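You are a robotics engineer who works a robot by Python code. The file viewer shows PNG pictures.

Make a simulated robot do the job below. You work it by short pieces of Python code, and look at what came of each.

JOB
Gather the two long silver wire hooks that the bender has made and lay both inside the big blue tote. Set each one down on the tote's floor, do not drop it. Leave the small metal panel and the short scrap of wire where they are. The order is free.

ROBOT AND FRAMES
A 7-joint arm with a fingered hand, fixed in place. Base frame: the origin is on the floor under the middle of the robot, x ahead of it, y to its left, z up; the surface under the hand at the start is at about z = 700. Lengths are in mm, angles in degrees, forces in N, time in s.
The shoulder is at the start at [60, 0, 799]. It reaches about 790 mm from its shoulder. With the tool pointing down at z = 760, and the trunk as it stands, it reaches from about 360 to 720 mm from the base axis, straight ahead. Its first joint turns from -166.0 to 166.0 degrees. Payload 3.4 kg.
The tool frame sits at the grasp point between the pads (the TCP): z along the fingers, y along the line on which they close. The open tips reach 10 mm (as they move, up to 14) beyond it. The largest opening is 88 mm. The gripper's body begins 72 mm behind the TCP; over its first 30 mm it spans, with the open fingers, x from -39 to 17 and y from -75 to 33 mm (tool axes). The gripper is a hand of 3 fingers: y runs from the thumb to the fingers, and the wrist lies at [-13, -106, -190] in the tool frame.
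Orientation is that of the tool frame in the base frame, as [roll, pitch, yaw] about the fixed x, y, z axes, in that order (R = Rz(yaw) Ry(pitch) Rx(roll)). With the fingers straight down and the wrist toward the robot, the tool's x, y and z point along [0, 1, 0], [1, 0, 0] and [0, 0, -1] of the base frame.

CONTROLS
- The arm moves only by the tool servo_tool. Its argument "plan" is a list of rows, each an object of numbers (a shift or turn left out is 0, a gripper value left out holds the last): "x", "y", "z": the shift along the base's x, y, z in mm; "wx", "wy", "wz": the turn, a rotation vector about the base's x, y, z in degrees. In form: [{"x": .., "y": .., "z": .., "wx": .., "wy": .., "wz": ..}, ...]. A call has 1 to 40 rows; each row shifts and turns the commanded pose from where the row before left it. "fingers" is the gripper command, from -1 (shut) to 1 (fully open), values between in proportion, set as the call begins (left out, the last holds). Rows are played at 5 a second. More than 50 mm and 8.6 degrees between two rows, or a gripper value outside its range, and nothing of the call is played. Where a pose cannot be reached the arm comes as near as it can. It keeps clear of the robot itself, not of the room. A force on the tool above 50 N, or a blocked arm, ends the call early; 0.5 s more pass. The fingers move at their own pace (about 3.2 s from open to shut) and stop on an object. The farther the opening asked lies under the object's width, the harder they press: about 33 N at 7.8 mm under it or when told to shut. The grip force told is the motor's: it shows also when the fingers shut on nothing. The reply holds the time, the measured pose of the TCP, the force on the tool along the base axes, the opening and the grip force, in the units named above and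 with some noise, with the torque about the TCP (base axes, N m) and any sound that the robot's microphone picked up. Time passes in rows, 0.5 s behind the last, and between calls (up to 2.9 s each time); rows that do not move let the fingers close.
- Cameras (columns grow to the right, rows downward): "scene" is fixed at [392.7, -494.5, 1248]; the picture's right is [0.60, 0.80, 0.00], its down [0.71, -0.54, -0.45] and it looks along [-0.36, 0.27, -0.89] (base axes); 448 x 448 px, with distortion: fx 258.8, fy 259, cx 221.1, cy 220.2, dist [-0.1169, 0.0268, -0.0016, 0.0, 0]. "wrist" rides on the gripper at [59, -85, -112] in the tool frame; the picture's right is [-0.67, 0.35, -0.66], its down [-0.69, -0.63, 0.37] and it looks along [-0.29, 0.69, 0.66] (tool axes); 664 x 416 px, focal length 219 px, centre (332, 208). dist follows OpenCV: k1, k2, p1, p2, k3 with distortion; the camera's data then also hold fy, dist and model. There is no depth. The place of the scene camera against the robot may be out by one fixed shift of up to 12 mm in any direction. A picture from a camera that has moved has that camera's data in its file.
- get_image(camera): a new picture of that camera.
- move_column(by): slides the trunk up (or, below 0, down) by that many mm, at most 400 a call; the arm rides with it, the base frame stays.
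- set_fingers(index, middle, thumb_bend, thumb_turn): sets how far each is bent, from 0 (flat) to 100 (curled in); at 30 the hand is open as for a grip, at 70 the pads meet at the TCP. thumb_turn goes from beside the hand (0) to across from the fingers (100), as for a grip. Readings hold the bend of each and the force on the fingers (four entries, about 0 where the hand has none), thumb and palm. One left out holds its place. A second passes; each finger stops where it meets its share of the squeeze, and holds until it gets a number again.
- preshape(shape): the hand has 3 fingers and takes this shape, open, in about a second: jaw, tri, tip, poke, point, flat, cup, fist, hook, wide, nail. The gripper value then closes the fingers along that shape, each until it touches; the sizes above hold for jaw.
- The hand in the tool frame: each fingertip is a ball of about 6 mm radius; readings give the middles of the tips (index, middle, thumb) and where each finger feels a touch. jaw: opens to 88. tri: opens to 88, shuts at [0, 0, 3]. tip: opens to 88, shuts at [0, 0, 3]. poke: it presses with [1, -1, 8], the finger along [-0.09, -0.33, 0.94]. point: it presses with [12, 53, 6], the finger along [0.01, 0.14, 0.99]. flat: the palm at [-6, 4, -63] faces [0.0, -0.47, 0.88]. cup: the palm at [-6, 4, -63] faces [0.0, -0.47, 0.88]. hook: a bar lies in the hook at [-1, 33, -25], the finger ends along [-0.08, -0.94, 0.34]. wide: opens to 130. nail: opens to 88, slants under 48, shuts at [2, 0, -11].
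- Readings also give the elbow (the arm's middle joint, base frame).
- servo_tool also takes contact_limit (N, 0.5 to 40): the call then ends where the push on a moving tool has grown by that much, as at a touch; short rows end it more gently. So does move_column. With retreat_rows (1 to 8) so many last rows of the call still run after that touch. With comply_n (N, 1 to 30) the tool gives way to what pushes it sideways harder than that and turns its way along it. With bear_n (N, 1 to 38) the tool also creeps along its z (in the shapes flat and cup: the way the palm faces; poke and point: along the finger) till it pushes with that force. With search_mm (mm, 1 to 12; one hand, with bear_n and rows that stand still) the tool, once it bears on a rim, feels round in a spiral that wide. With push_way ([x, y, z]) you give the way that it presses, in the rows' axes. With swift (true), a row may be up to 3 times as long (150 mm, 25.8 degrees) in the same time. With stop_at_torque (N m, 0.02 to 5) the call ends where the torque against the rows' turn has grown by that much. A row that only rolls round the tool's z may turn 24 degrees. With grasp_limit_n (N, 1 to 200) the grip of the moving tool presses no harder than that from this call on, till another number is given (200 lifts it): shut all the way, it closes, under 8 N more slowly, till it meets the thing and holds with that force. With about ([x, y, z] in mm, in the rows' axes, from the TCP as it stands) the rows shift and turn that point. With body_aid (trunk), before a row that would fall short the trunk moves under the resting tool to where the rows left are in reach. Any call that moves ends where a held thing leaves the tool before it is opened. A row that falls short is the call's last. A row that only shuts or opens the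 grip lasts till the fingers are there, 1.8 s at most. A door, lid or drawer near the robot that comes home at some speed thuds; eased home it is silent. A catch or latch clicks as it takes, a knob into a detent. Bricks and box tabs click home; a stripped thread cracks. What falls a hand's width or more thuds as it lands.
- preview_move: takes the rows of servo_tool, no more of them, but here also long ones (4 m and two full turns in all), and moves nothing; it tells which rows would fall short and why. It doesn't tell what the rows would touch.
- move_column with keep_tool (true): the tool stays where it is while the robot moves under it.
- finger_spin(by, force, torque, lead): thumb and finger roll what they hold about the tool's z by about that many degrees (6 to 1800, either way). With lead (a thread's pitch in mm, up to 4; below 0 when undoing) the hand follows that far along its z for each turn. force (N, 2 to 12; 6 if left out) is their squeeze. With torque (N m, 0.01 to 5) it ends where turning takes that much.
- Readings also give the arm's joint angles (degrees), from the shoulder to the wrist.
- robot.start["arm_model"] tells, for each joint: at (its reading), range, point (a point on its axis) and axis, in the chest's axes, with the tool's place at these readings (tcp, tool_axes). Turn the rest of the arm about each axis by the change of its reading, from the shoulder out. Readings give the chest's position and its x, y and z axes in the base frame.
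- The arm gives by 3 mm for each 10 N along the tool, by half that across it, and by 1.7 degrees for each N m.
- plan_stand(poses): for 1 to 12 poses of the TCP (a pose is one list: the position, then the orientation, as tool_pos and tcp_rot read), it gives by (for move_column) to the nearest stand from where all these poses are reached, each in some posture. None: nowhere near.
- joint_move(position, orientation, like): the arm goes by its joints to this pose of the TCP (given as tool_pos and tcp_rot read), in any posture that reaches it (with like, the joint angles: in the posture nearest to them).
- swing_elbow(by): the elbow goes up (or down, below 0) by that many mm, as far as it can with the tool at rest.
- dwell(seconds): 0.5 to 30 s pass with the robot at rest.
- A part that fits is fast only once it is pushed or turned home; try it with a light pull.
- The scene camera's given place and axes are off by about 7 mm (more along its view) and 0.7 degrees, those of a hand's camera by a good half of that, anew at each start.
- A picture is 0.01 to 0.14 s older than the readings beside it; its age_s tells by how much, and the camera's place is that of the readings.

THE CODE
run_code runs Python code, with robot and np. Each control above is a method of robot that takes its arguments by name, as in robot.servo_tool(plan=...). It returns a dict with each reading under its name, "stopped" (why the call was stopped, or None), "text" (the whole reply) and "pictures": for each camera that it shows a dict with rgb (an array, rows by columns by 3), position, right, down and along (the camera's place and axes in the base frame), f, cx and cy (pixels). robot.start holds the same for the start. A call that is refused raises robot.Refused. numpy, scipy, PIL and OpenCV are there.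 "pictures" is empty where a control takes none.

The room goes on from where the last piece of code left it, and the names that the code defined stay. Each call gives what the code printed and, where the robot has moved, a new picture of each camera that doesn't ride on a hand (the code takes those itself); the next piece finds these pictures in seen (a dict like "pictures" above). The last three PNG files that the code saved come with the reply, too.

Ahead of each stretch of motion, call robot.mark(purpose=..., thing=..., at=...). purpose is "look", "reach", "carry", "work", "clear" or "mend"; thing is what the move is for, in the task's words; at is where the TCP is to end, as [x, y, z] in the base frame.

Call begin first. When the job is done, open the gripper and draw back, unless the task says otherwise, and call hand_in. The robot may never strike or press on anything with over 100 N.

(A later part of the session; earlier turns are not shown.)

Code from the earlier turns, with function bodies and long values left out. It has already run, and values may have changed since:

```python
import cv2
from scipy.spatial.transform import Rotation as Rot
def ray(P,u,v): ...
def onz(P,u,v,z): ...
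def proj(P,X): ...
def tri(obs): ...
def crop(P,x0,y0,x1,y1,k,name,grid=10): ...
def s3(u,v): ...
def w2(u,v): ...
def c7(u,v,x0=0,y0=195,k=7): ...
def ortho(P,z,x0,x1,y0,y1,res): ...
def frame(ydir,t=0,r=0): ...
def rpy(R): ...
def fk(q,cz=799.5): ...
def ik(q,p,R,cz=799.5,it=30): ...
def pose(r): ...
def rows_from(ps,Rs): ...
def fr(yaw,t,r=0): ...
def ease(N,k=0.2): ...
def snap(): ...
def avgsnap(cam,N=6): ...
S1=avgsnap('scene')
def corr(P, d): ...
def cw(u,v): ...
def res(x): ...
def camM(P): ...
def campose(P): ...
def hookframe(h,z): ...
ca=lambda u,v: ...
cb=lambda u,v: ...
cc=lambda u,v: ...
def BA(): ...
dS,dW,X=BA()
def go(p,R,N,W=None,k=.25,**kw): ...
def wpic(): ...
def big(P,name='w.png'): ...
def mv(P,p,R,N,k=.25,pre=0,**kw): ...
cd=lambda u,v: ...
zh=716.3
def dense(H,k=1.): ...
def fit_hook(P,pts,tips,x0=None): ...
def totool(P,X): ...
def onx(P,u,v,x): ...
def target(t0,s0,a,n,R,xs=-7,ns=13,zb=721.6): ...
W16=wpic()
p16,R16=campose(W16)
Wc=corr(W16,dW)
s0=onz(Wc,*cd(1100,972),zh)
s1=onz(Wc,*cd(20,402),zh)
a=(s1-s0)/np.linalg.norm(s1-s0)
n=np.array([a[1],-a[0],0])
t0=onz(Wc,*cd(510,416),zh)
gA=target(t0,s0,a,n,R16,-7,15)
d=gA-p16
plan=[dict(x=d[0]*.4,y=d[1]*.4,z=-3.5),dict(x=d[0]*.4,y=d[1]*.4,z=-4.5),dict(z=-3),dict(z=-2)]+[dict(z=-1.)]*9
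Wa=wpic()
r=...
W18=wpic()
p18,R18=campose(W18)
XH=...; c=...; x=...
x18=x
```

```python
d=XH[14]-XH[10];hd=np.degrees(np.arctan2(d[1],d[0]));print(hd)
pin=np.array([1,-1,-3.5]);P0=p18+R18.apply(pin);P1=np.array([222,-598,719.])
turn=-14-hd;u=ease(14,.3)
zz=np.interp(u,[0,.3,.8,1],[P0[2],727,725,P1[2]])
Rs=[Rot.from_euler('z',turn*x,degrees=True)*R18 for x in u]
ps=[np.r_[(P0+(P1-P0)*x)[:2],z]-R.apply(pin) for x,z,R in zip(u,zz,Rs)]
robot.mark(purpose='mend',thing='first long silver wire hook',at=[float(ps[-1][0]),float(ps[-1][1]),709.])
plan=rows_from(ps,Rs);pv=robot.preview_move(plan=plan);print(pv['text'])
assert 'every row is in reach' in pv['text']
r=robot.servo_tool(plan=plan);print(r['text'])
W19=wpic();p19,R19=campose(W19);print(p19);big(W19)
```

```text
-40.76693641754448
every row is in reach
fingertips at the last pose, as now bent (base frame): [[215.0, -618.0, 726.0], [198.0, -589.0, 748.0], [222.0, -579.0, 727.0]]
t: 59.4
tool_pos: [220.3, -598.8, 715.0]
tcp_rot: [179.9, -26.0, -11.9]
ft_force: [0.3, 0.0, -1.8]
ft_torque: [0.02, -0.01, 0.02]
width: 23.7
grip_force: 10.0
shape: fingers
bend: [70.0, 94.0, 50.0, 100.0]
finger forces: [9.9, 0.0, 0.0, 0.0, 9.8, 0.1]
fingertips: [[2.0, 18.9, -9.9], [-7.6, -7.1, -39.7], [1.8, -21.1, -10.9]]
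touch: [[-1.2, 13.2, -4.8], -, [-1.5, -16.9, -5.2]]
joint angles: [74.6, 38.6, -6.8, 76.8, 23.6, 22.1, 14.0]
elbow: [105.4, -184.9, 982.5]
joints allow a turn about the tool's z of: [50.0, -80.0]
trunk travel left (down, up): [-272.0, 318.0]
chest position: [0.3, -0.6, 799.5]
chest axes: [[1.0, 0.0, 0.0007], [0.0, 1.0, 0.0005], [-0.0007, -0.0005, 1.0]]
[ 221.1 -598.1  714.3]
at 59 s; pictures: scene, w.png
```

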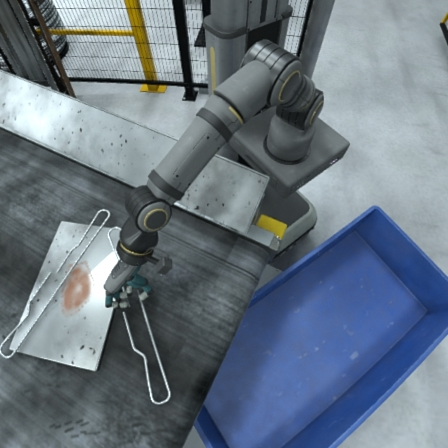

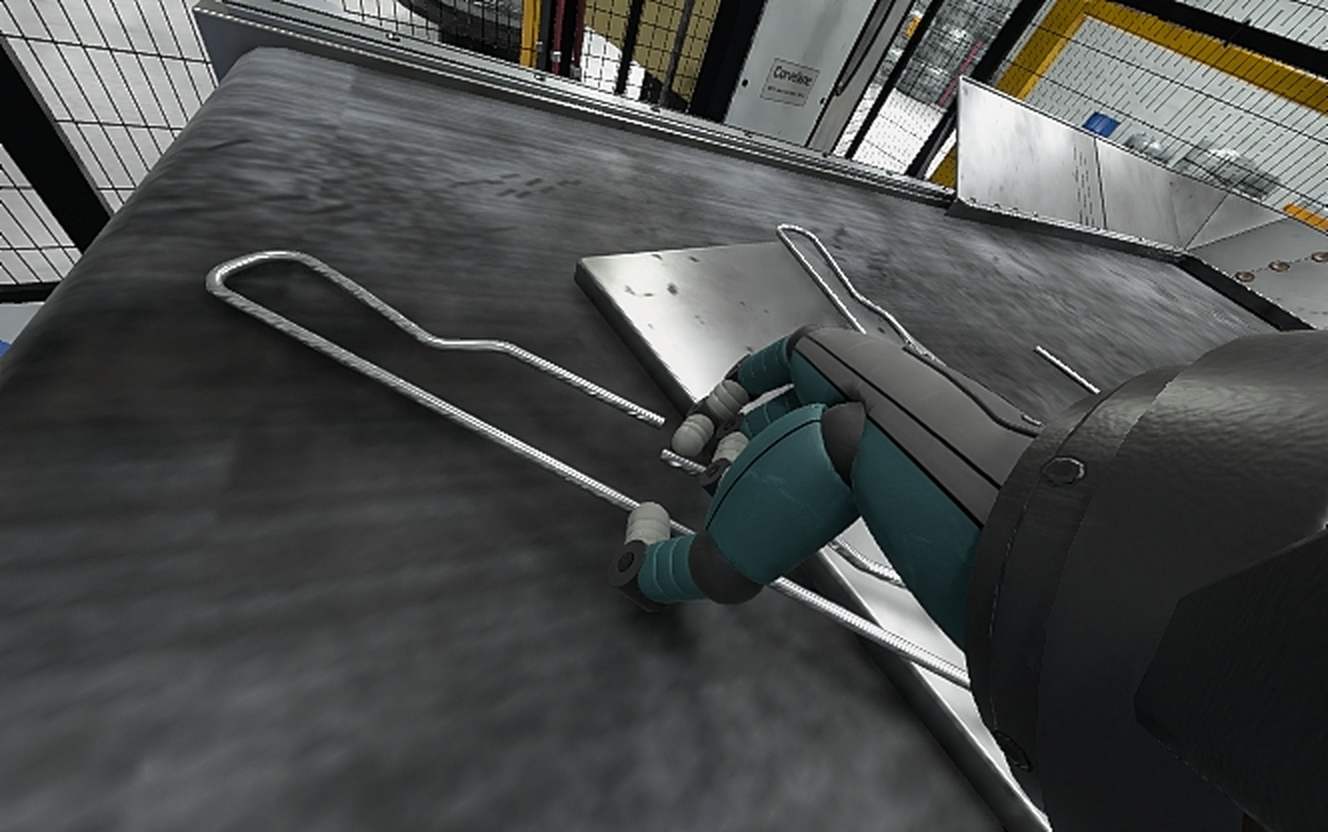

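```python
r=robot.servo_tool(plan=[dict(z=-2),dict(z=-1.5)]+[dict(z=-1)]*7,contact_limit=2);print(r['text'])
Wa=wpic();pc,Rc=campose(Wa);print(pc);big(Wa,'a.png')
u=ease(7,.3);RA=fr(-104,0);tgt=np.array([216,-596,738.])
ps=[pc]*4+[pc+(tgt-pc)*np.array([x,x,min(1,1.3*x**.7)]) for x in u]
w=(RA*Rc.inv()).as_rotvec();Rs=[Rc]*4+[Rot.from_rotvec(w*x)*Rc for x in u]
robot.mark(purpose='reach',thing='first long silver wire hook',at=[216,-596,714])
r=robot.servo_tool(plan=rows_from(ps,Rs),fingers=-0.05);print(r['text'])
if not r['stopped']:
    r=robot.preshape(shape='jaw');print(r['text'])
W20=wpic();p20,R20=campose(W20);print(p20);big(W20)
```

```text
t: 61.6
tool_pos: [220.3, -602.2, 709.9]
tcp_rot: [179.9, -26.0, -11.9]
ft_force: [-0.5, -0.8, -1.6]
ft_torque: [0.02, -0.02, -0.04]
width: 23.7
grip_force: 10.9
shape: fingers
bend: [70.0, 94.0, 50.0, 100.0]
finger forces: [10.4, 0.1, 0.0, 0.1, 10.3, 0.0]
fingertips: [[2.0, 18.9, -9.9], [-7.6, -7.1, -39.7], [1.8, -21.1, -10.9]]
touch: [[-1.5, 14.5, -6.0], -, [-1.3, -17.2, -4.9]]
joint angles: [75.0, 39.3, -6.4, 76.7, 23.8, 21.5, 13.6]
elbow: [106.6, -185.5, 980.3]
joints allow a turn about the tool's z of: [50.0, -80.0]
trunk travel left (down, up): [-272.0, 318.0]
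chest position: [0.2, -0.6, 799.5]
chest axes: [[1.0, 0.0, 0.0007], [0.0, 1.0, 0.0005], [-0.0007, -0.0005, 1.0]]
stopped in row 9: the force on the tool changed by as much as was asked; the commanded pose now lies on the row's line, as far along as the tool got
[ 221.4 -600.3  709.1]
t: 65.2
tool_pos: [215.8, -596.0, 738.0]
tcp_rot: [-180.0, -0.1, -14.1]
ft_force: [-0.1, 0.7, 0.2]
ft_torque: [0.0, 0.01, -0.04]
width: 41.6
grip_force: 0.0
shape: nail
bend: [59.0, 93.0, 38.0, 100.0]
finger forces: [0.0, 0.1, 0.0, 0.0, 0.1, 0.1]
fingertips: [[0.9, 27.3, -10.9], [-8.1, -2.9, -39.1], [0.1, -28.3, -11.1]]
joint angles: [55.7, 47.7, -29.6, 57.2, 2.7, 46.7, 32.5]
elbow: [164.3, -183.9, 953.3]
joints allow a turn about the tool's z of: [30.0, -70.0]
trunk travel left (down, up): [-272.0, 318.0]
chest position: [0.4, -0.5, 799.5]
chest axes: [[1.0, 0.0, 0.0005], [0.0, 1.0, 0.0004], [-0.0005, -0.0004, 1.0]]
t: 66.1
tool_pos: [216.0, -595.6, 737.7]
tcp_rot: [-180.0, -0.1, -14.1]
ft_force: [0.2, 0.3, -0.2]
ft_torque: [-0.02, -0.04, -0.04]
width: 77.7
grip_force: 0.0
shape: jaw
bend: [32.0, 35.0, 35.0, 98.0]
finger forces: [0.0, 0.0, 0.1, 0.0, 0.1, 0.0]
fingertips: [[4.9, 47.3, 3.6], [-10.0, 43.8, 3.9], [1.2, -49.5, 1.9]]
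joint angles: [55.6, 47.6, -29.6, 57.5, 2.6, 46.6, 32.5]
elbow: [164.3, -183.9, 953.3]
trunk travel left (down, up): [-272.0, 318.0]
chest position: [0.4, -0.5, 799.5]
chest axes: [[1.0, 0.0, 0.0005], [0.0, 1.0, 0.0004], [-0.0005, -0.0004, 1.0]]
[ 216.4 -593.9  737.4]
at 66 s; pictures: scene, a.png, w.png
```

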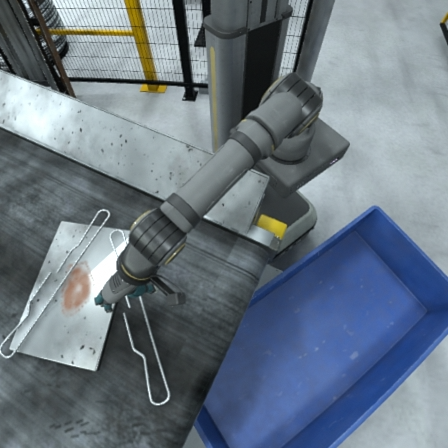

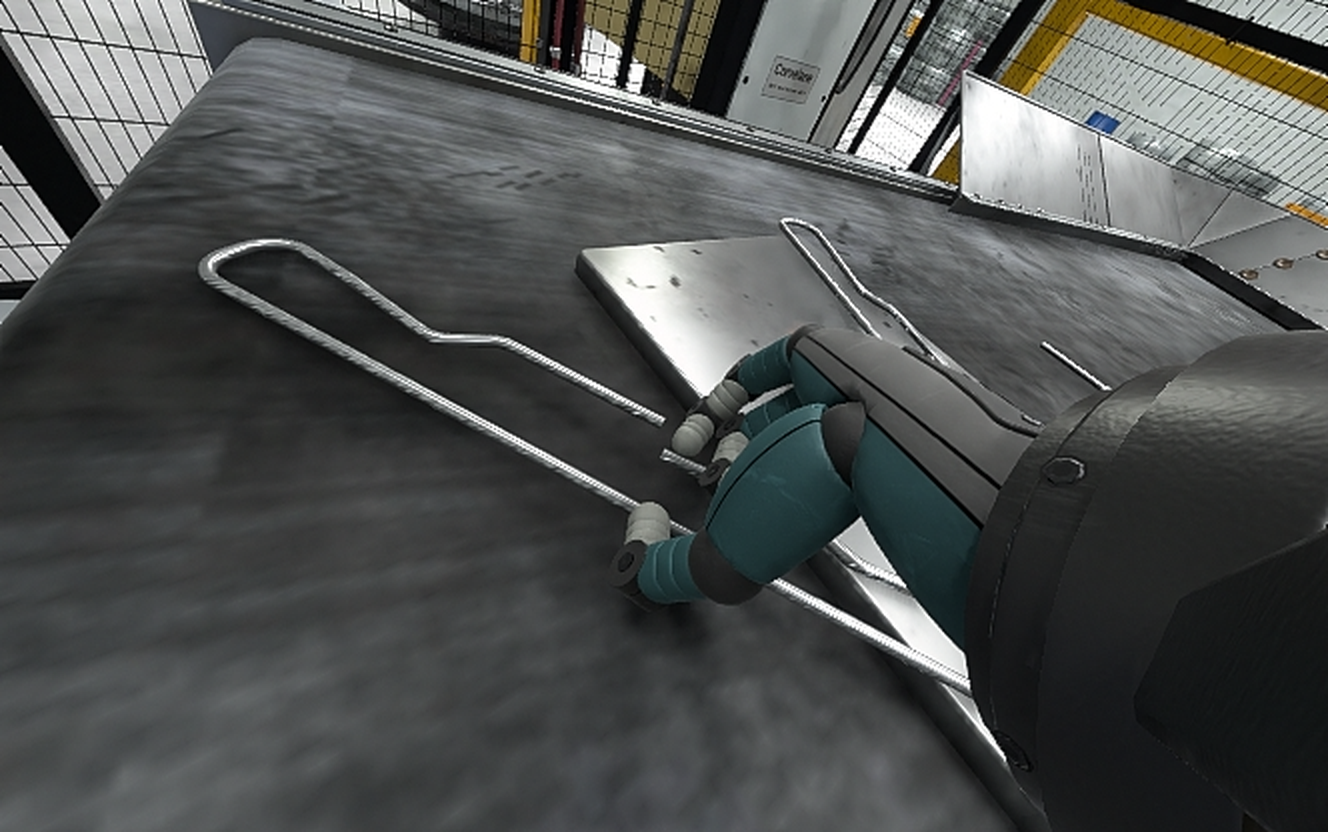

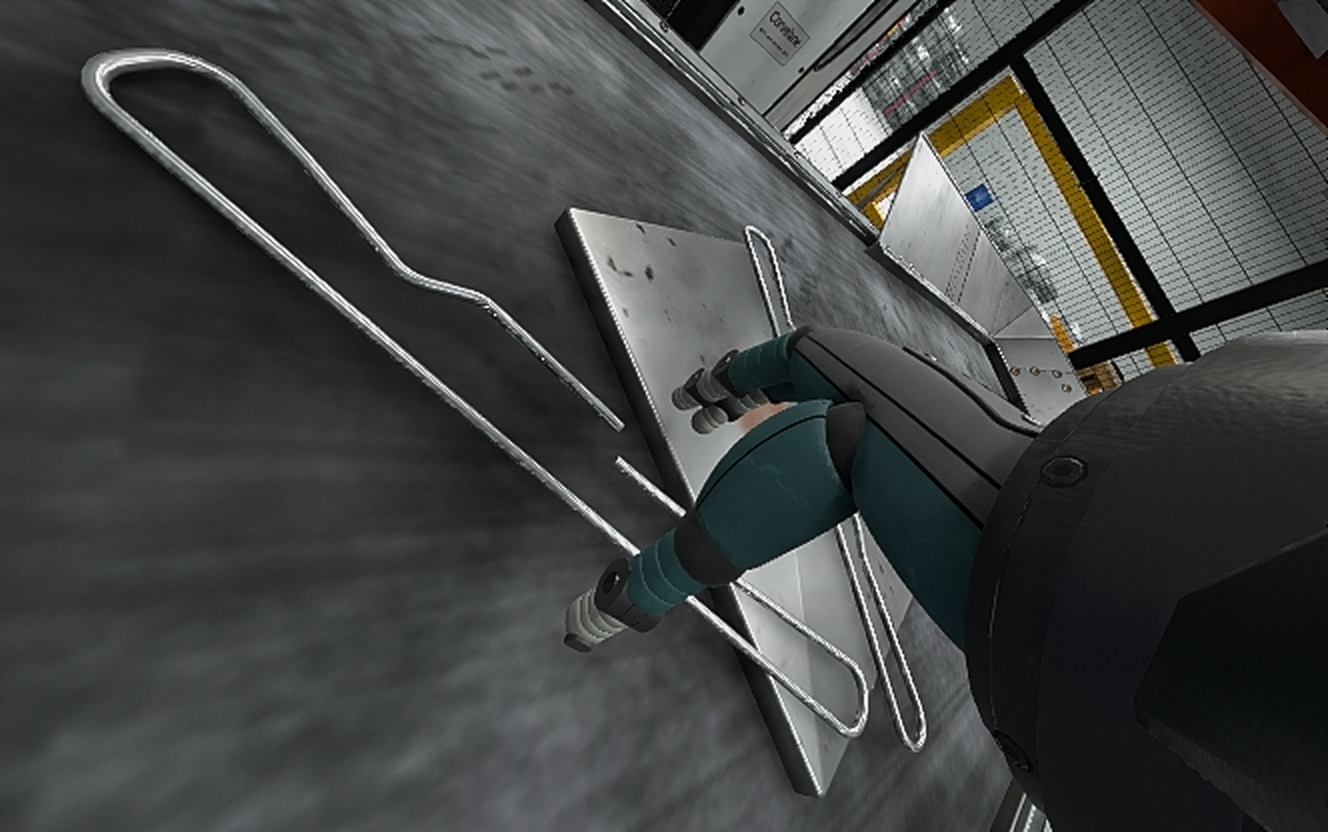

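```python
x,c,XH=fit_hook(W20,[(630,547),(500,439),(300,270),(150,145),(108,107),(93,78),(120,60),(180,62),(228,80),(320,177),(405,272),(478,297),(550,362),(710,617),(800,692),(850,731),(864,705),(852,665),(800,627),(750,591),(675,507)],[(618,460),(621,429)],x0=[12,-14,25,0,-3,0])
print(x,c);print(XH[[0,8,17,18,-1]])
def hookpose(P,x):
    p,R=campose(P);return p+R.apply(x[:3]),R*Rot.from_rotvec(x[3:],degrees=True)
o,Rh=hookpose(W20,x);print(o,rpy(Rh))
xa,c,XHa=fit_hook(Wa,[(630,504),(500,435),(300,327),(225,286),(205,268),(230,250),(280,244),(330,266),(432,336),(495,340),(580,380),(800,593),(900,648),(960,680),(850,556),(890,578)],[(663,455),(663,422)],x0=x18);print(xa,c,XHa[[0,8,17,18,-1]])
print('tri tip0',tri([(corr(W20,dW),*w2(618,460)),(corr(Wa,dW),*w2(663,455))]))
gA=o+Rh.apply([-12,13.5,0]);print('grip wire centre',gA)
for t in ([5,28,0],[-9,28,0],[-9,38,0]):
    v=gA+Rh.apply(t);print(v,'to edge',(v[0]+v[1]+439)/2**.5)
Wc=corr(W20,dW)
for uv in [(572,212),(640,378),(690,492),(818,792)]:
    v=onz(Wc,*w2(*uv),713);print(v,v[0]+v[1])
```

```text
[  7.9 -10.7  25.8  -4.1  -2.6   0.5] 12.726395902835927
[[ 219.9 -611.7  713.5]
 [  52.4 -547.4  719.9]
 [ 409.  -640.4  703.7]
 [ 410.  -647.4  704. ]
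 [ 224.4 -625.4  714. ]]
[ 226.7 -585.4  711.6] [175.9719159528043, 2.527483139869324, -14.606174745822967]
[  5.4 -14.6  -3.7   0.8 -29.3   3.1] 6.153947039757806 [[ 220.6 -612.9  714.2]
 [  53.4 -548.5  724.6]
 [ 409.6 -641.9  704. ]
 [ 410.7 -648.8  703.7]
 [ 225.1 -626.7  713.5]]
tri tip0 (array([ 221.9, -610.2,  715.6]), [0.1, 0.1])
grip wire centre [ 211.7 -595.4  713. ]
[ 209.6 -623.7  714.8] to edge 17.57935981736156
[ 196.1 -620.2  715.4] to edge 10.503079124528423
[ 193.6 -629.9  716.1] to edge 1.9143774751095322
[ 285.6 -725.6  713. ] -440.0357721490939
[ 221.3 -658.4  713. ] -437.13754299319504
[ 178.9 -617.2  713. ] -438.2678024441392
[  80.6 -518.6  713. ] -437.9621370137522
at 66 s; pictures: none, as the robot has not moved
```

```python
gW=o+Rh.apply([-11,13.2,0])+[0,0,.3];gT=gW-Rh.apply([0,-.5,1.8]);print(gT)
r=mv(W20,gT+[0,0,14],Rh,6,fingers=-0.08);print(r['width'],r['fingertips'])
Wa=wpic();pc,Rc=campose(Wa);print(pc);d=gT-pc
assert r['width']<44
plan=[dict(x=d[0]*k,y=d[1]*k,z=d[2]*m) for k,m in zip((.4,.3,0,0),(.22,.32,.3,.16))]
r=robot.servo_tool(plan=plan,contact_limit=3);print(r['text'])
W21=wpic();p21,R21=campose(W21);print(p21);crop(W21,250,180,410,340,7,'b.png');big(W21)
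```

```text
[ 212.7 -595.8  715.1]
40.8 [[4.9, 25.9, 2.9], [-9.0, 25.3, 2.6], [-0.1, -28.3, 1.6]]
[ 212.4 -597.   728.3]
t: 69.0
tool_pos: [210.8, -596.0, 715.9]
tcp_rot: [176.2, 2.8, -14.7]
ft_force: [0.1, -1.0, 0.6]
ft_torque: [-0.01, 0.0, 0.03]
width: 40.4
grip_force: 0.1
shape: jaw
bend: [52.0, 52.0, 52.0, 100.0]
finger forces: [0.0, 0.0, 0.1, 0.1, 0.0, 0.0]
fingertips: [[4.9, 25.9, 2.9], [-9.0, 25.3, 2.6], [-0.7, -26.8, 2.5]]
joint angles: [51.1, 48.4, -33.6, 63.4, -1.1, 40.2, 36.8]
elbow: [181.2, -176.2, 951.6]
joints allow a turn about the tool's z of: [30.0, -80.0]
trunk travel left (down, up): [-272.0, 318.0]
chest position: [0.4, -0.5, 799.5]
chest axes: [[1.0, 0.0, 0.0005], [0.0, 1.0, 0.0004], [-0.0005, -0.0004, 1.0]]
[ 212.9 -594.9  716.4]
at 69 s; pictures: scene, b.png, w.png
```

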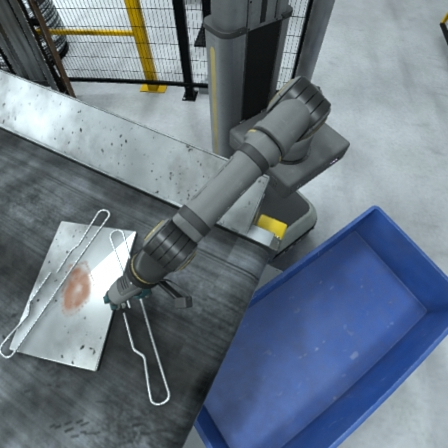

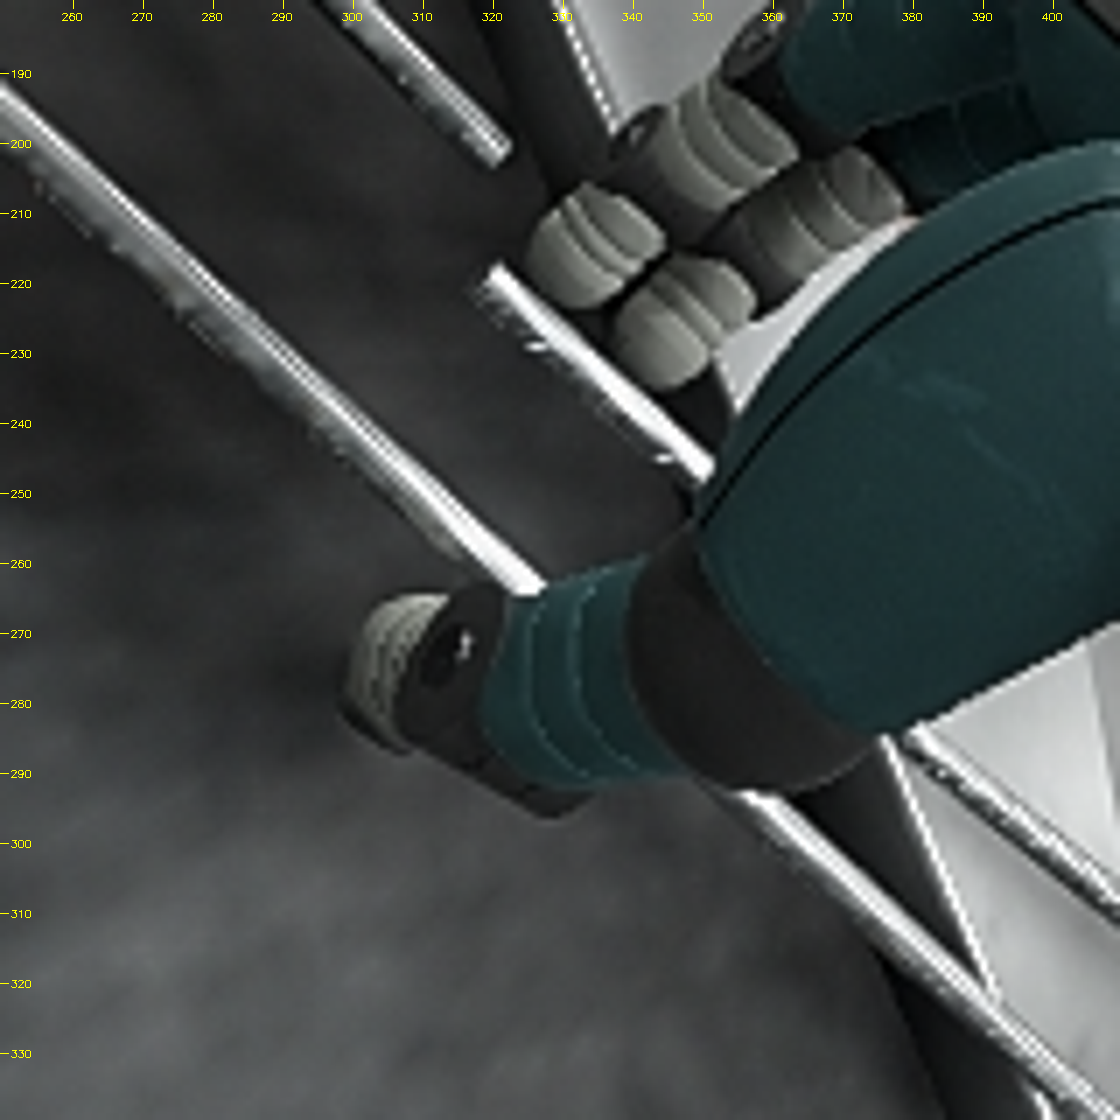

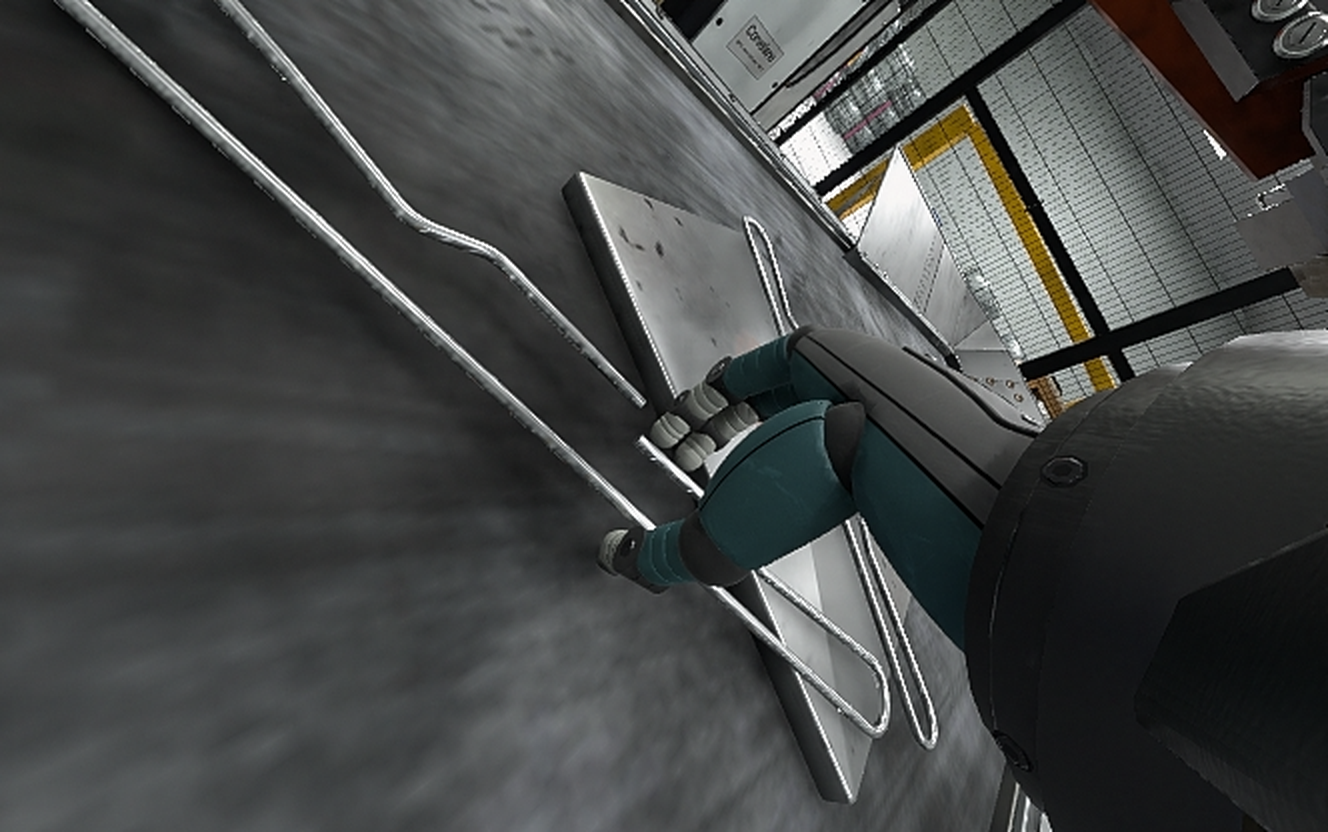

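```python
r=robot.servo_tool(plan=[dict(z=-1.8)]+[dict(z=0)]*3,fingers=-1,grasp_limit_n=7);print(r['text'])
W22=wpic();p22,R22=campose(W22);print(p22);crop(W22,250,180,410,340,7,'b.png');big(W22)
```

```text
t: 70.4
tool_pos: [212.3, -596.7, 714.1]
tcp_rot: [176.2, 2.7, -14.6]
ft_force: [0.1, 0.0, 0.7]
mean force: [0.12, -0.24, 0.4]
ft_torque: [0.03, -0.01, 0.01]
width: 27.7
grip_force: 7.0
shape: jaw
bend: [59.0, 58.0, 57.0, 100.0]
finger forces: [4.0, 2.9, 0.0, 0.0, 6.6, 0.0]
fingertips: [[4.3, 19.0, 3.3], [-9.4, 20.1, 2.8], [-0.2, -21.3, 3.3]]
touch: [[5.7, 14.8, 2.9], [-8.8, 14.9, 3.2], [-0.2, -16.7, 2.3]]
joint angles: [51.0, 48.6, -33.6, 63.5, -1.1, 39.9, 37.0]
elbow: [179.4, -178.4, 951.9]
joints allow a turn about the tool's z of: [30.0, -80.0]
trunk travel left (down, up): [-272.0, 318.0]
chest position: [0.4, -0.5, 799.5]
chest axes: [[1.0, 0.0, 0.0005], [0.0, 1.0, 0.0004], [-0.0005, -0.0004, 1.0]]
[ 213.6 -595.6  714.3]
at 70 s; pictures: scene, b.png, w.png
```

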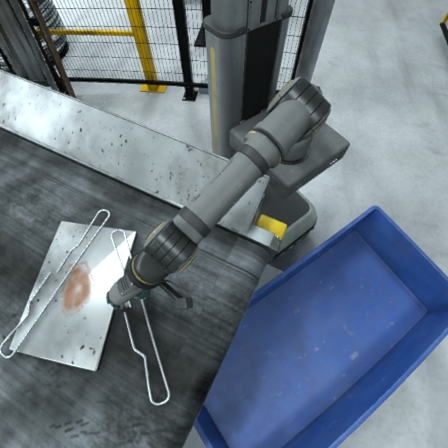

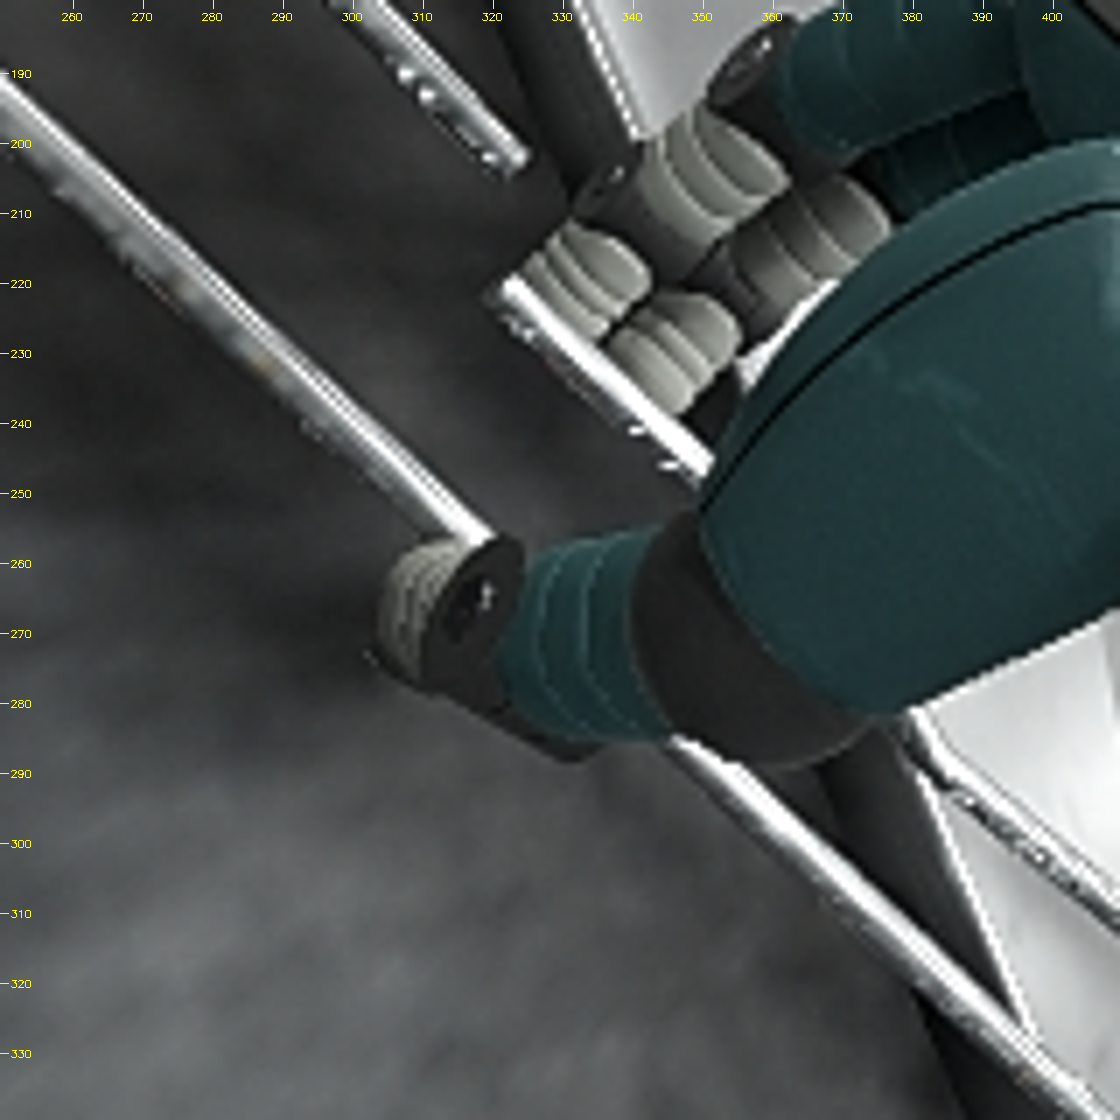

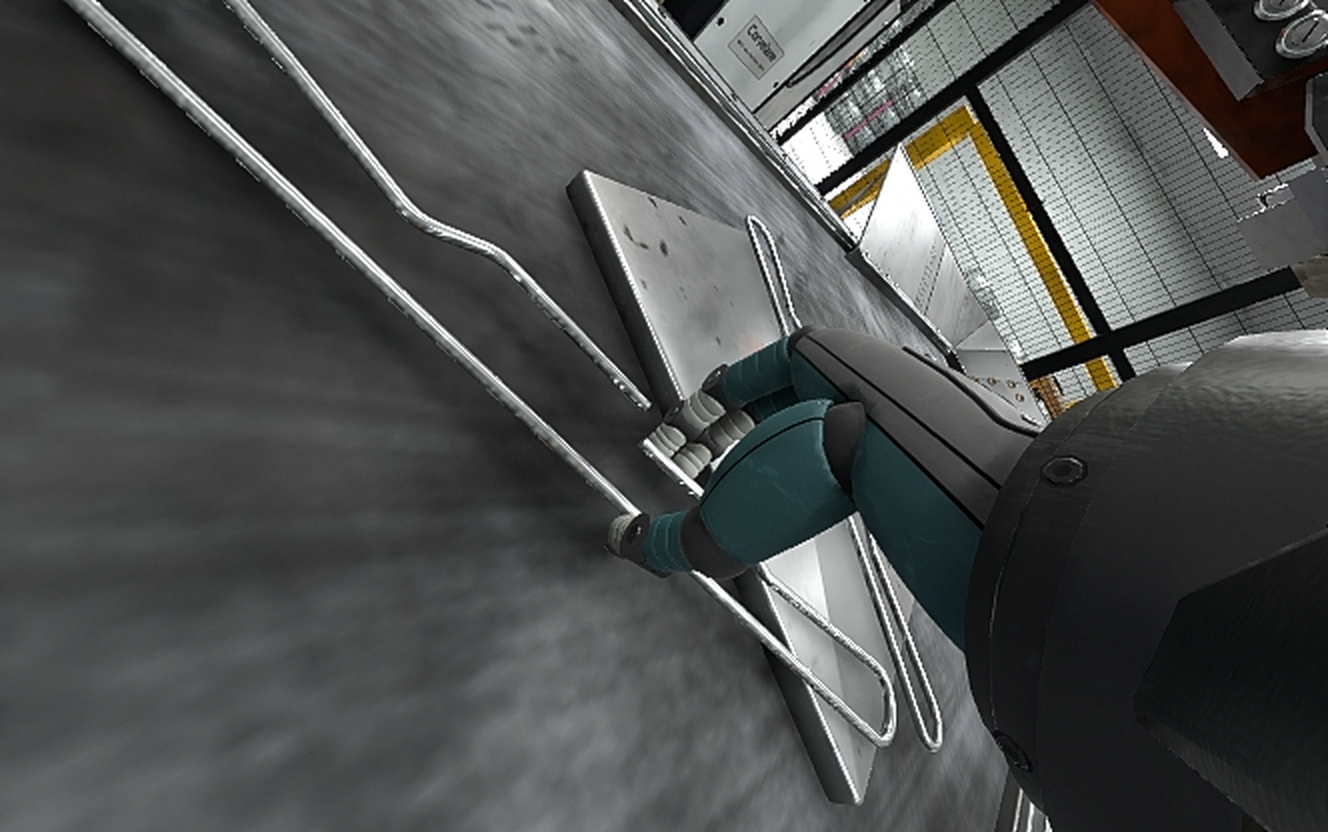

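```python
robot.mark(purpose='carry',thing='first long silver wire hook',at=[590,-110,395])
r=mv(W22,p22+[3,0,28],fr(-104,0),5,k=.4,pre=2,fingers=-1,grasp_limit_n=22);print(r['text']);r23=r
W23=wpic();p23,R23=campose(W23);print(p23);crop(W23,250,180,410,340,7,'b.png');big(W23)
```

```text
t: 72.4
tool_pos: [214.9, -597.3, 742.4]
tcp_rot: [179.4, 0.1, -14.0]
ft_force: [0.4, -0.6, -0.7]
ft_torque: [0.03, 0.01, -0.03]
width: 23.3
grip_force: 21.6
shape: jaw
bend: [59.0, 58.0, 57.0, 100.0]
finger forces: [12.8, 8.4, 0.1, 0.1, 21.2, 0.1]
fingertips: [[6.1, 17.8, 2.8], [-9.3, 18.9, 2.9], [1.5, -19.5, 2.8]]
touch: [[6.1, 14.7, 3.1], [-10.7, 15.8, 3.1], [0.6, -16.2, 1.4]]
joint angles: [55.2, 47.4, -30.0, 57.4, 2.2, 46.6, 32.7]
elbow: [166.7, -185.4, 954.4]
joints allow a turn about the tool's z of: [30.0, -70.0]
trunk travel left (down, up): [-272.0, 318.0]
chest position: [0.4, -0.6, 799.5]
chest axes: [[1.0, 0.0, 0.0005], [0.0, 1.0, 0.0005], [-0.0005, -0.0005, 1.0]]
[ 216.6 -594.9  741.5]
at 72 s; pictures: scene, b.png, w.png
```

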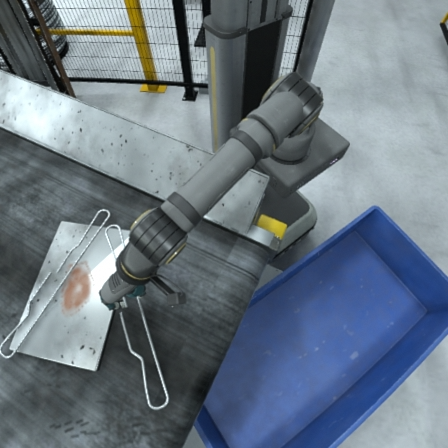

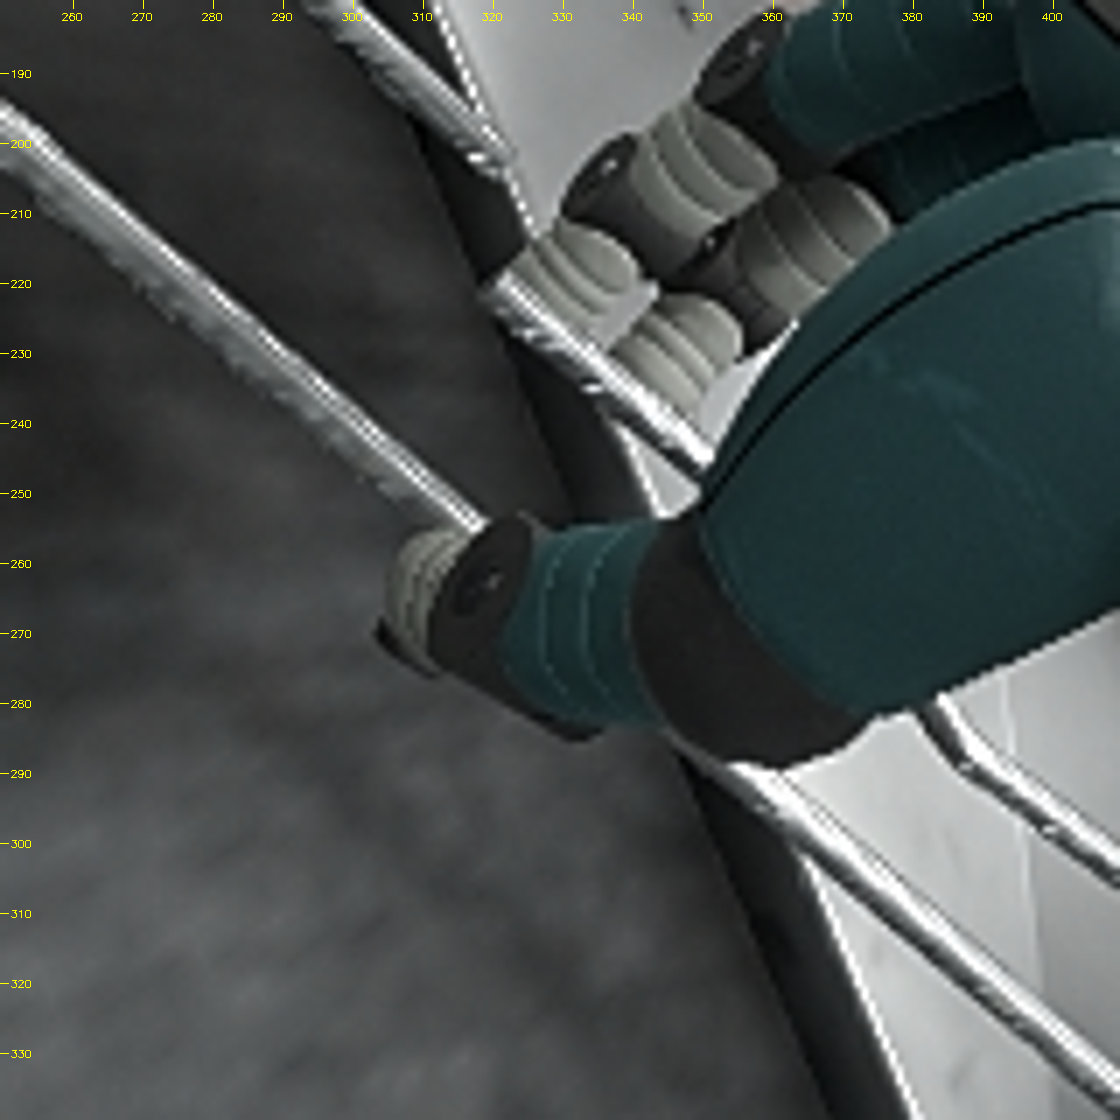

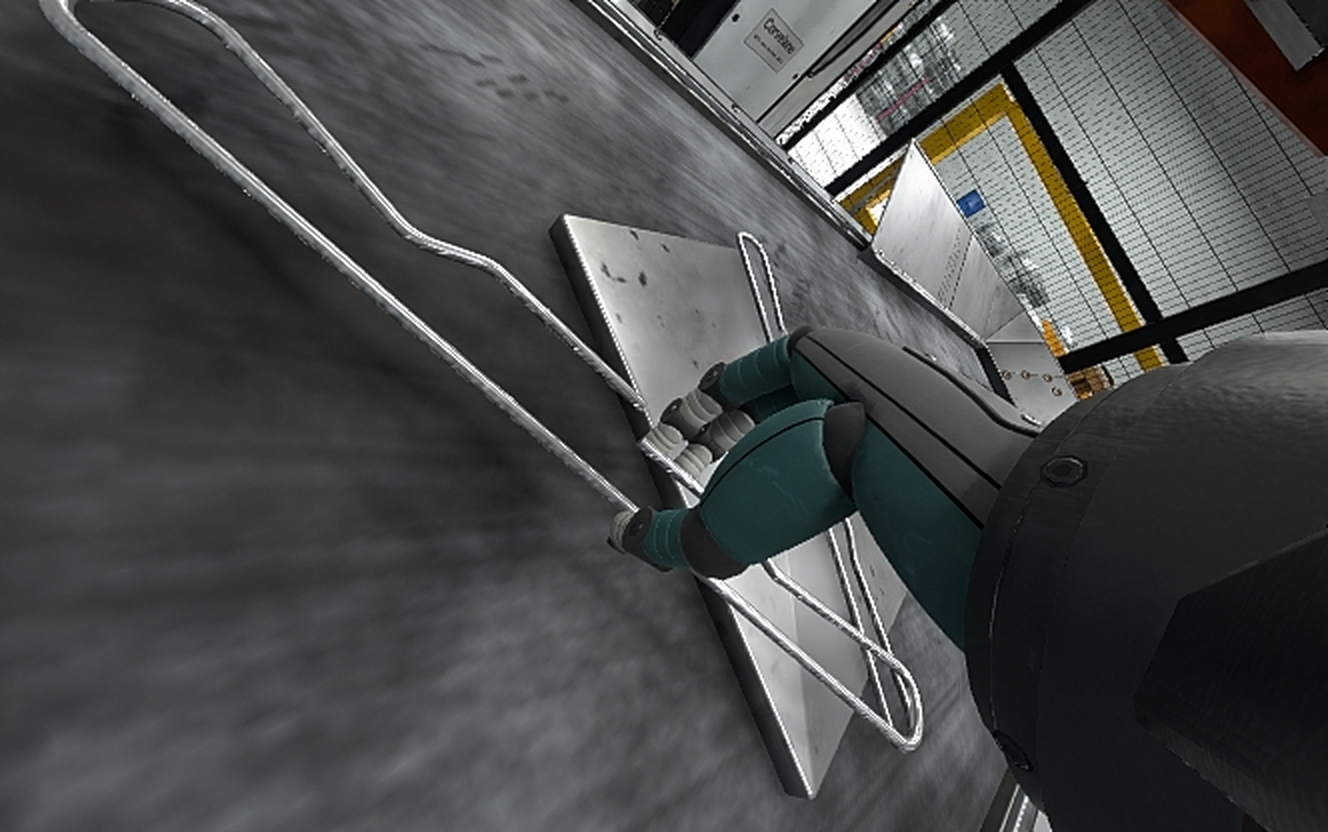

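```python
x,c,XH=fit_hook(W23,[(620,498),(500,397),(300,228),(150,100),(70,30),(225,32),(320,137),(412,236),(490,266),(570,340),(740,606),(820,677),(903,745),(918,720),(905,675),(850,630),(780,577),(685,479)],[(640,443),(644,406)],x0=[11,-14,2,0,-3,0])
print(x,c);print(XH[[0,8,17,18,-1]]);x23=x
Wb=wpic();print(np.abs(cv2.GaussianBlur(Wb['rgb'][:100,20:160].astype('f4'),(5,5),0)-cv2.GaussianBlur(W23['rgb'][:100,20:160].astype('f4'),(5,5),0)).mean())
from scipy.interpolate import PchipInterpolator as PC
def spline(keys,N,k=.2):
    # keys: x,y,z,yaw,tilt
    K=np.array(keys,float);dd=np.sqrt((np.diff(K[:,:3],axis=0)**2).sum(1)+(3*np.diff(K[:,3]))**2+(3*np.diff(K[:,4]))**2);s=np.r_[0,np.cumsum(dd)]/dd.sum()
    Q=PC(s,K)(ease(N,k));return [q[:3] for q in Q],[fr(q[3],q[4]) for q in Q]
Sc=corr(S1,dS)
for z,pts in ((549,[(1126,620),(765,880),(800,872),(1343,1100)]),(385,[(1066,692),(1281,932),(850,1340)]),(690,[(812,765),(610,1215),(860,675),(838,748)])):
    print(z,[onz(Sc,*s3(*p_),z)[:2].round().tolist() for p_ in pts])
ps,Rs=spline([[*p23,-104,0],[370,-525,755,-78,0],[520,-380,745,-45,0],[615,-220,680,-17,0],[640,-135,560,-5,0],[642,-125,470,-3.5,0]],32)
Rs[0]=R23;plan=rows_from(ps,Rs)
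q=np.array(r23['joint angles'])
for i,(p_,R_) in enumerate(zip(ps+[np.array([642,-125,392.])],Rs+[Rs[-1]])):
    q,e=ik(q,p_,R_);pts=fk(q)[2]
    if i%3==0:print(i,p_,q,round(e,1),'elb',pts[3],'wr',pts[5],'ends',p_+R_.apply([-170,0,0]),p_+R_.apply([204,0,12]))
print(max(np.linalg.norm([w['x'],w['y'],w['z']]) for w in plan),max(abs(w['wz']) for w in plan))
print(robot.preview_move(plan=plan+[dict(z=-90)])['text'])
```

```text
[ 12.9 -14.1   0.8   1.1  -4.2   1.2] 15.895851029902827
[[ 225.4 -610.5  740.3]
 [  58.9 -545.   754.3]
 [ 414.  -640.7  725.7]
 [ 414.9 -647.7  725.4]
 [ 229.8 -624.3  739.6]]
4.6892395
549 [[371.0, 136.0], [340.0, -353.0], [354.0, -323.0], [802.0, -79.0]]
385 [[383.0, 134.0], [745.0, 110.0], [714.0, -531.0]]
690 [[306.0, -297.0], [458.0, -595.0], [272.0, -215.0], [307.0, -272.0]]
0 [ 216.6 -594.9  741.5] [ 55.1  47.1 -29.9  58.2   2.2  46.2  32.5] 0.0 elb [ 167.5 -182.7  955.2] wr [ 230.8 -487.7  930.5] ends [  51.5 -554.3  742.2] [ 414.6 -643.8  728.8]
3 [ 238.1 -588.2  744.4] [ 54.   46.5 -28.6  58.    2.4  46.5  31. ] 0.0 elb [ 170.7 -179.2  957.1] wr [ 245.3 -481.8  934.2] ends [  71.  -556.7  744.4] [ 438.5 -626.   732.4]
6 [ 299.8 -563.5  751.4] [ 49.8  44.2 -25.4  59.5   1.8  45.3  26.6] 0.0 elb [ 181.2 -164.9  964.8] wr [ 288.4 -457.5  941.2] ends [ 129.8 -561.6  751.4] [ 503.8 -565.8  739.4]
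9 [ 379. -519.  755.] [ 44.7  41.4 -20.1  62.1   1.6  42.9  19.6] 0.0 elb [ 192.1 -146.3  973.8] wr [ 341.6 -419.2  944.7] ends [ 213.9 -559.5  755. ] [ 577.2 -470.5  743. ]
12 [ 450.5 -459.2  752.2] [ 39.9  38.4 -14.3  66.3   1.5  39.8  12.3] 0.0 elb [ 199.5 -126.9  983. ] wr [ 388.8 -372.2  942. ] ends [ 301.1 -540.4  752.2] [ 629.7 -361.7  740.2]
15 [ 512.7 -389.4  746. ] [35.8 36.6 -8.  69.7  1.7 37.1  5.2] 0.0 elb [ 206.  -110.5  988.6] wr [ 431.1 -320.7  935.8] ends [ 388.6 -505.6  746. ] [ 661.6 -249.9  734. ]
18 [ 566.5 -313.1  728.1] [32.2 37.  -1.4 72.   2.1 33.9 -1.9] 0.0 elb [216.2 -98.7 987. ] wr [ 470.4 -266.9  917.9] ends [ 475.2 -456.5  728.1] [ 676.  -141.   716.1]
21 [ 608.9 -235.1  690.1] [28.6 40.4  4.7 73.8  2.  29.  -8.1] 0.0 elb [233.2 -90.8 975.8] wr [ 504.8 -211.9  879.9] ends [ 552.6 -395.5  690.1] [676.5 -42.6 678.1]
24 [ 631.8 -166.9  625.9] [ 25.4  46.7   9.2  76.3   1.2  20.9 -12.8] 0.0 elb [255.3 -86.1 953.7] wr [ 525.2 -162.1  815.7] ends [ 604.  -334.6  625.9] [665.1  34.4 613.9]
27 [ 640.8 -131.   538. ] [ 23.4  58.3  11.4  74.1  -0.1  12.1 -16. ] 0.0 elb [283.  -88.8 907.7] wr [ 534.3 -135.5  727.8] ends [ 627.8 -300.5  538. ] [656.5  72.4 526. ]
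30 [ 642.  -125.2  481.4] [ 23.1  67.4  12.1  69.4  -0.9   8.  -17.6] 0.0 elb [296.5 -92.7 868.8] wr [ 535.5 -131.3  671.2] ends [ 631.5 -294.9  481.4] [654.5  78.4 469.4]
33 [ 642. -125.  392.] [ 22.7  84.7  13.4  54.9  -2.3   5.5 -20. ] 0.0 elb [305.7 -94.  790.3] wr [ 535.5 -131.1  581.8] ends [ 631.6 -294.7  392. ] [654.5  78.6 380. ]
35.903269391795554 4.954185244237255
every row is in reach
fingertips at the last pose, as now bent (base frame): [[659.0, -122.0, 378.0], [659.0, -138.0, 378.0], [621.0, -125.0, 379.0]]
at 72 s; pictures: scene
```

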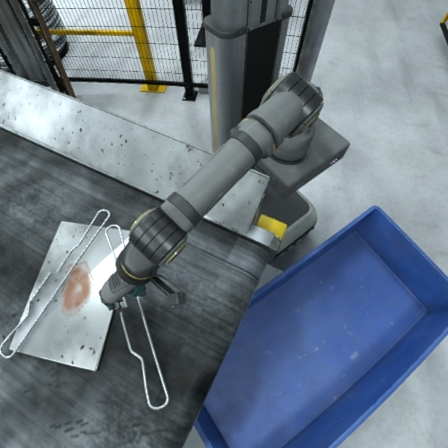

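```python
def wirepos(P,col,v0,v1):
    g=P['rgb'][v0:v1,col-1:col+2].astype(float).mean((1,2));g=np.clip(g-np.median(g)-25,0,None);return round(v0+(g@np.arange(len(g)))/g.sum(),2)
for P in (W23,Wb,wpic(),wpic()):print(wirepos(P,75,25,80),wirepos(P,150,90,140),campose(P)[0])
```

```text
47.2 111.14 [ 216.6 -594.9  741.5]
47.16 111.11 [ 216.6 -594.9  741.5]
47.18 111.14 [ 216.6 -594.9  741.5]
47.2 111.13 [ 216.6 -594.9  741.5]
at 72 s; pictures: none, as the robot has not moved
```

```python
ps,Rs=spline([[*p23,-104,0],[370,-525,755,-78,2],[520,-380,745,-45,3],[615,-230,680,-17,3],[638,-160,560,-5,3],[640,-150,450,-3.5,3]],32)
Rs[0]=R23;plan=rows_from(ps,Rs)
robot.mark(purpose='carry',thing='first long silver wire hook',at=[640,-150,395])
r=robot.servo_tool(plan=plan);print(r['text']);r24=r
W24=wpic();p24,R24=campose(W24);print(p24);big(W24);S24=robot.get_image(camera='scene')['pictures']['scene'];crop(S24,200,190,448,448,5,'s.png',20)
print(wirepos(W24,75,25,80))
```

```text
t: 79.3
tool_pos: [637.9, -152.0, 451.4]
tcp_rot: [179.9, -3.5, 86.2]
ft_force: [0.5, -0.1, -0.2]
ft_torque: [-0.02, -0.02, 0.02]
width: 23.1
grip_force: 22.1
shape: jaw
bend: [59.0, 58.0, 59.0, 100.0]
finger forces: [13.2, 7.5, 0.1, 0.0, 20.8, 0.1]
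fingertips: [[6.1, 17.8, 2.8], [-8.6, 19.6, 3.0], [0.3, -19.7, 1.7]]
touch: [[5.7, 14.7, 2.7], [-9.8, 16.5, 3.1], [0.0, -16.0, 2.8]]
joint angles: [30.5, 75.3, 18.5, 62.2, 3.7, 10.5, -29.4]
elbow: [290.8, -121.4, 833.7]
joints allow a turn about the tool's z of: [70.0, -40.0]
trunk travel left (down, up): [-272.0, 318.0]
chest position: [0.6, 0.1, 797.8]
chest axes: [[1.0, 0.0, -0.0002], [0.0, 1.0, -0.0001], [0.0002, 0.0001, 1.0]]
[ 638.8 -152.4  450.5]
64.0
at 79 s; pictures: scene, w.png, s.png
```

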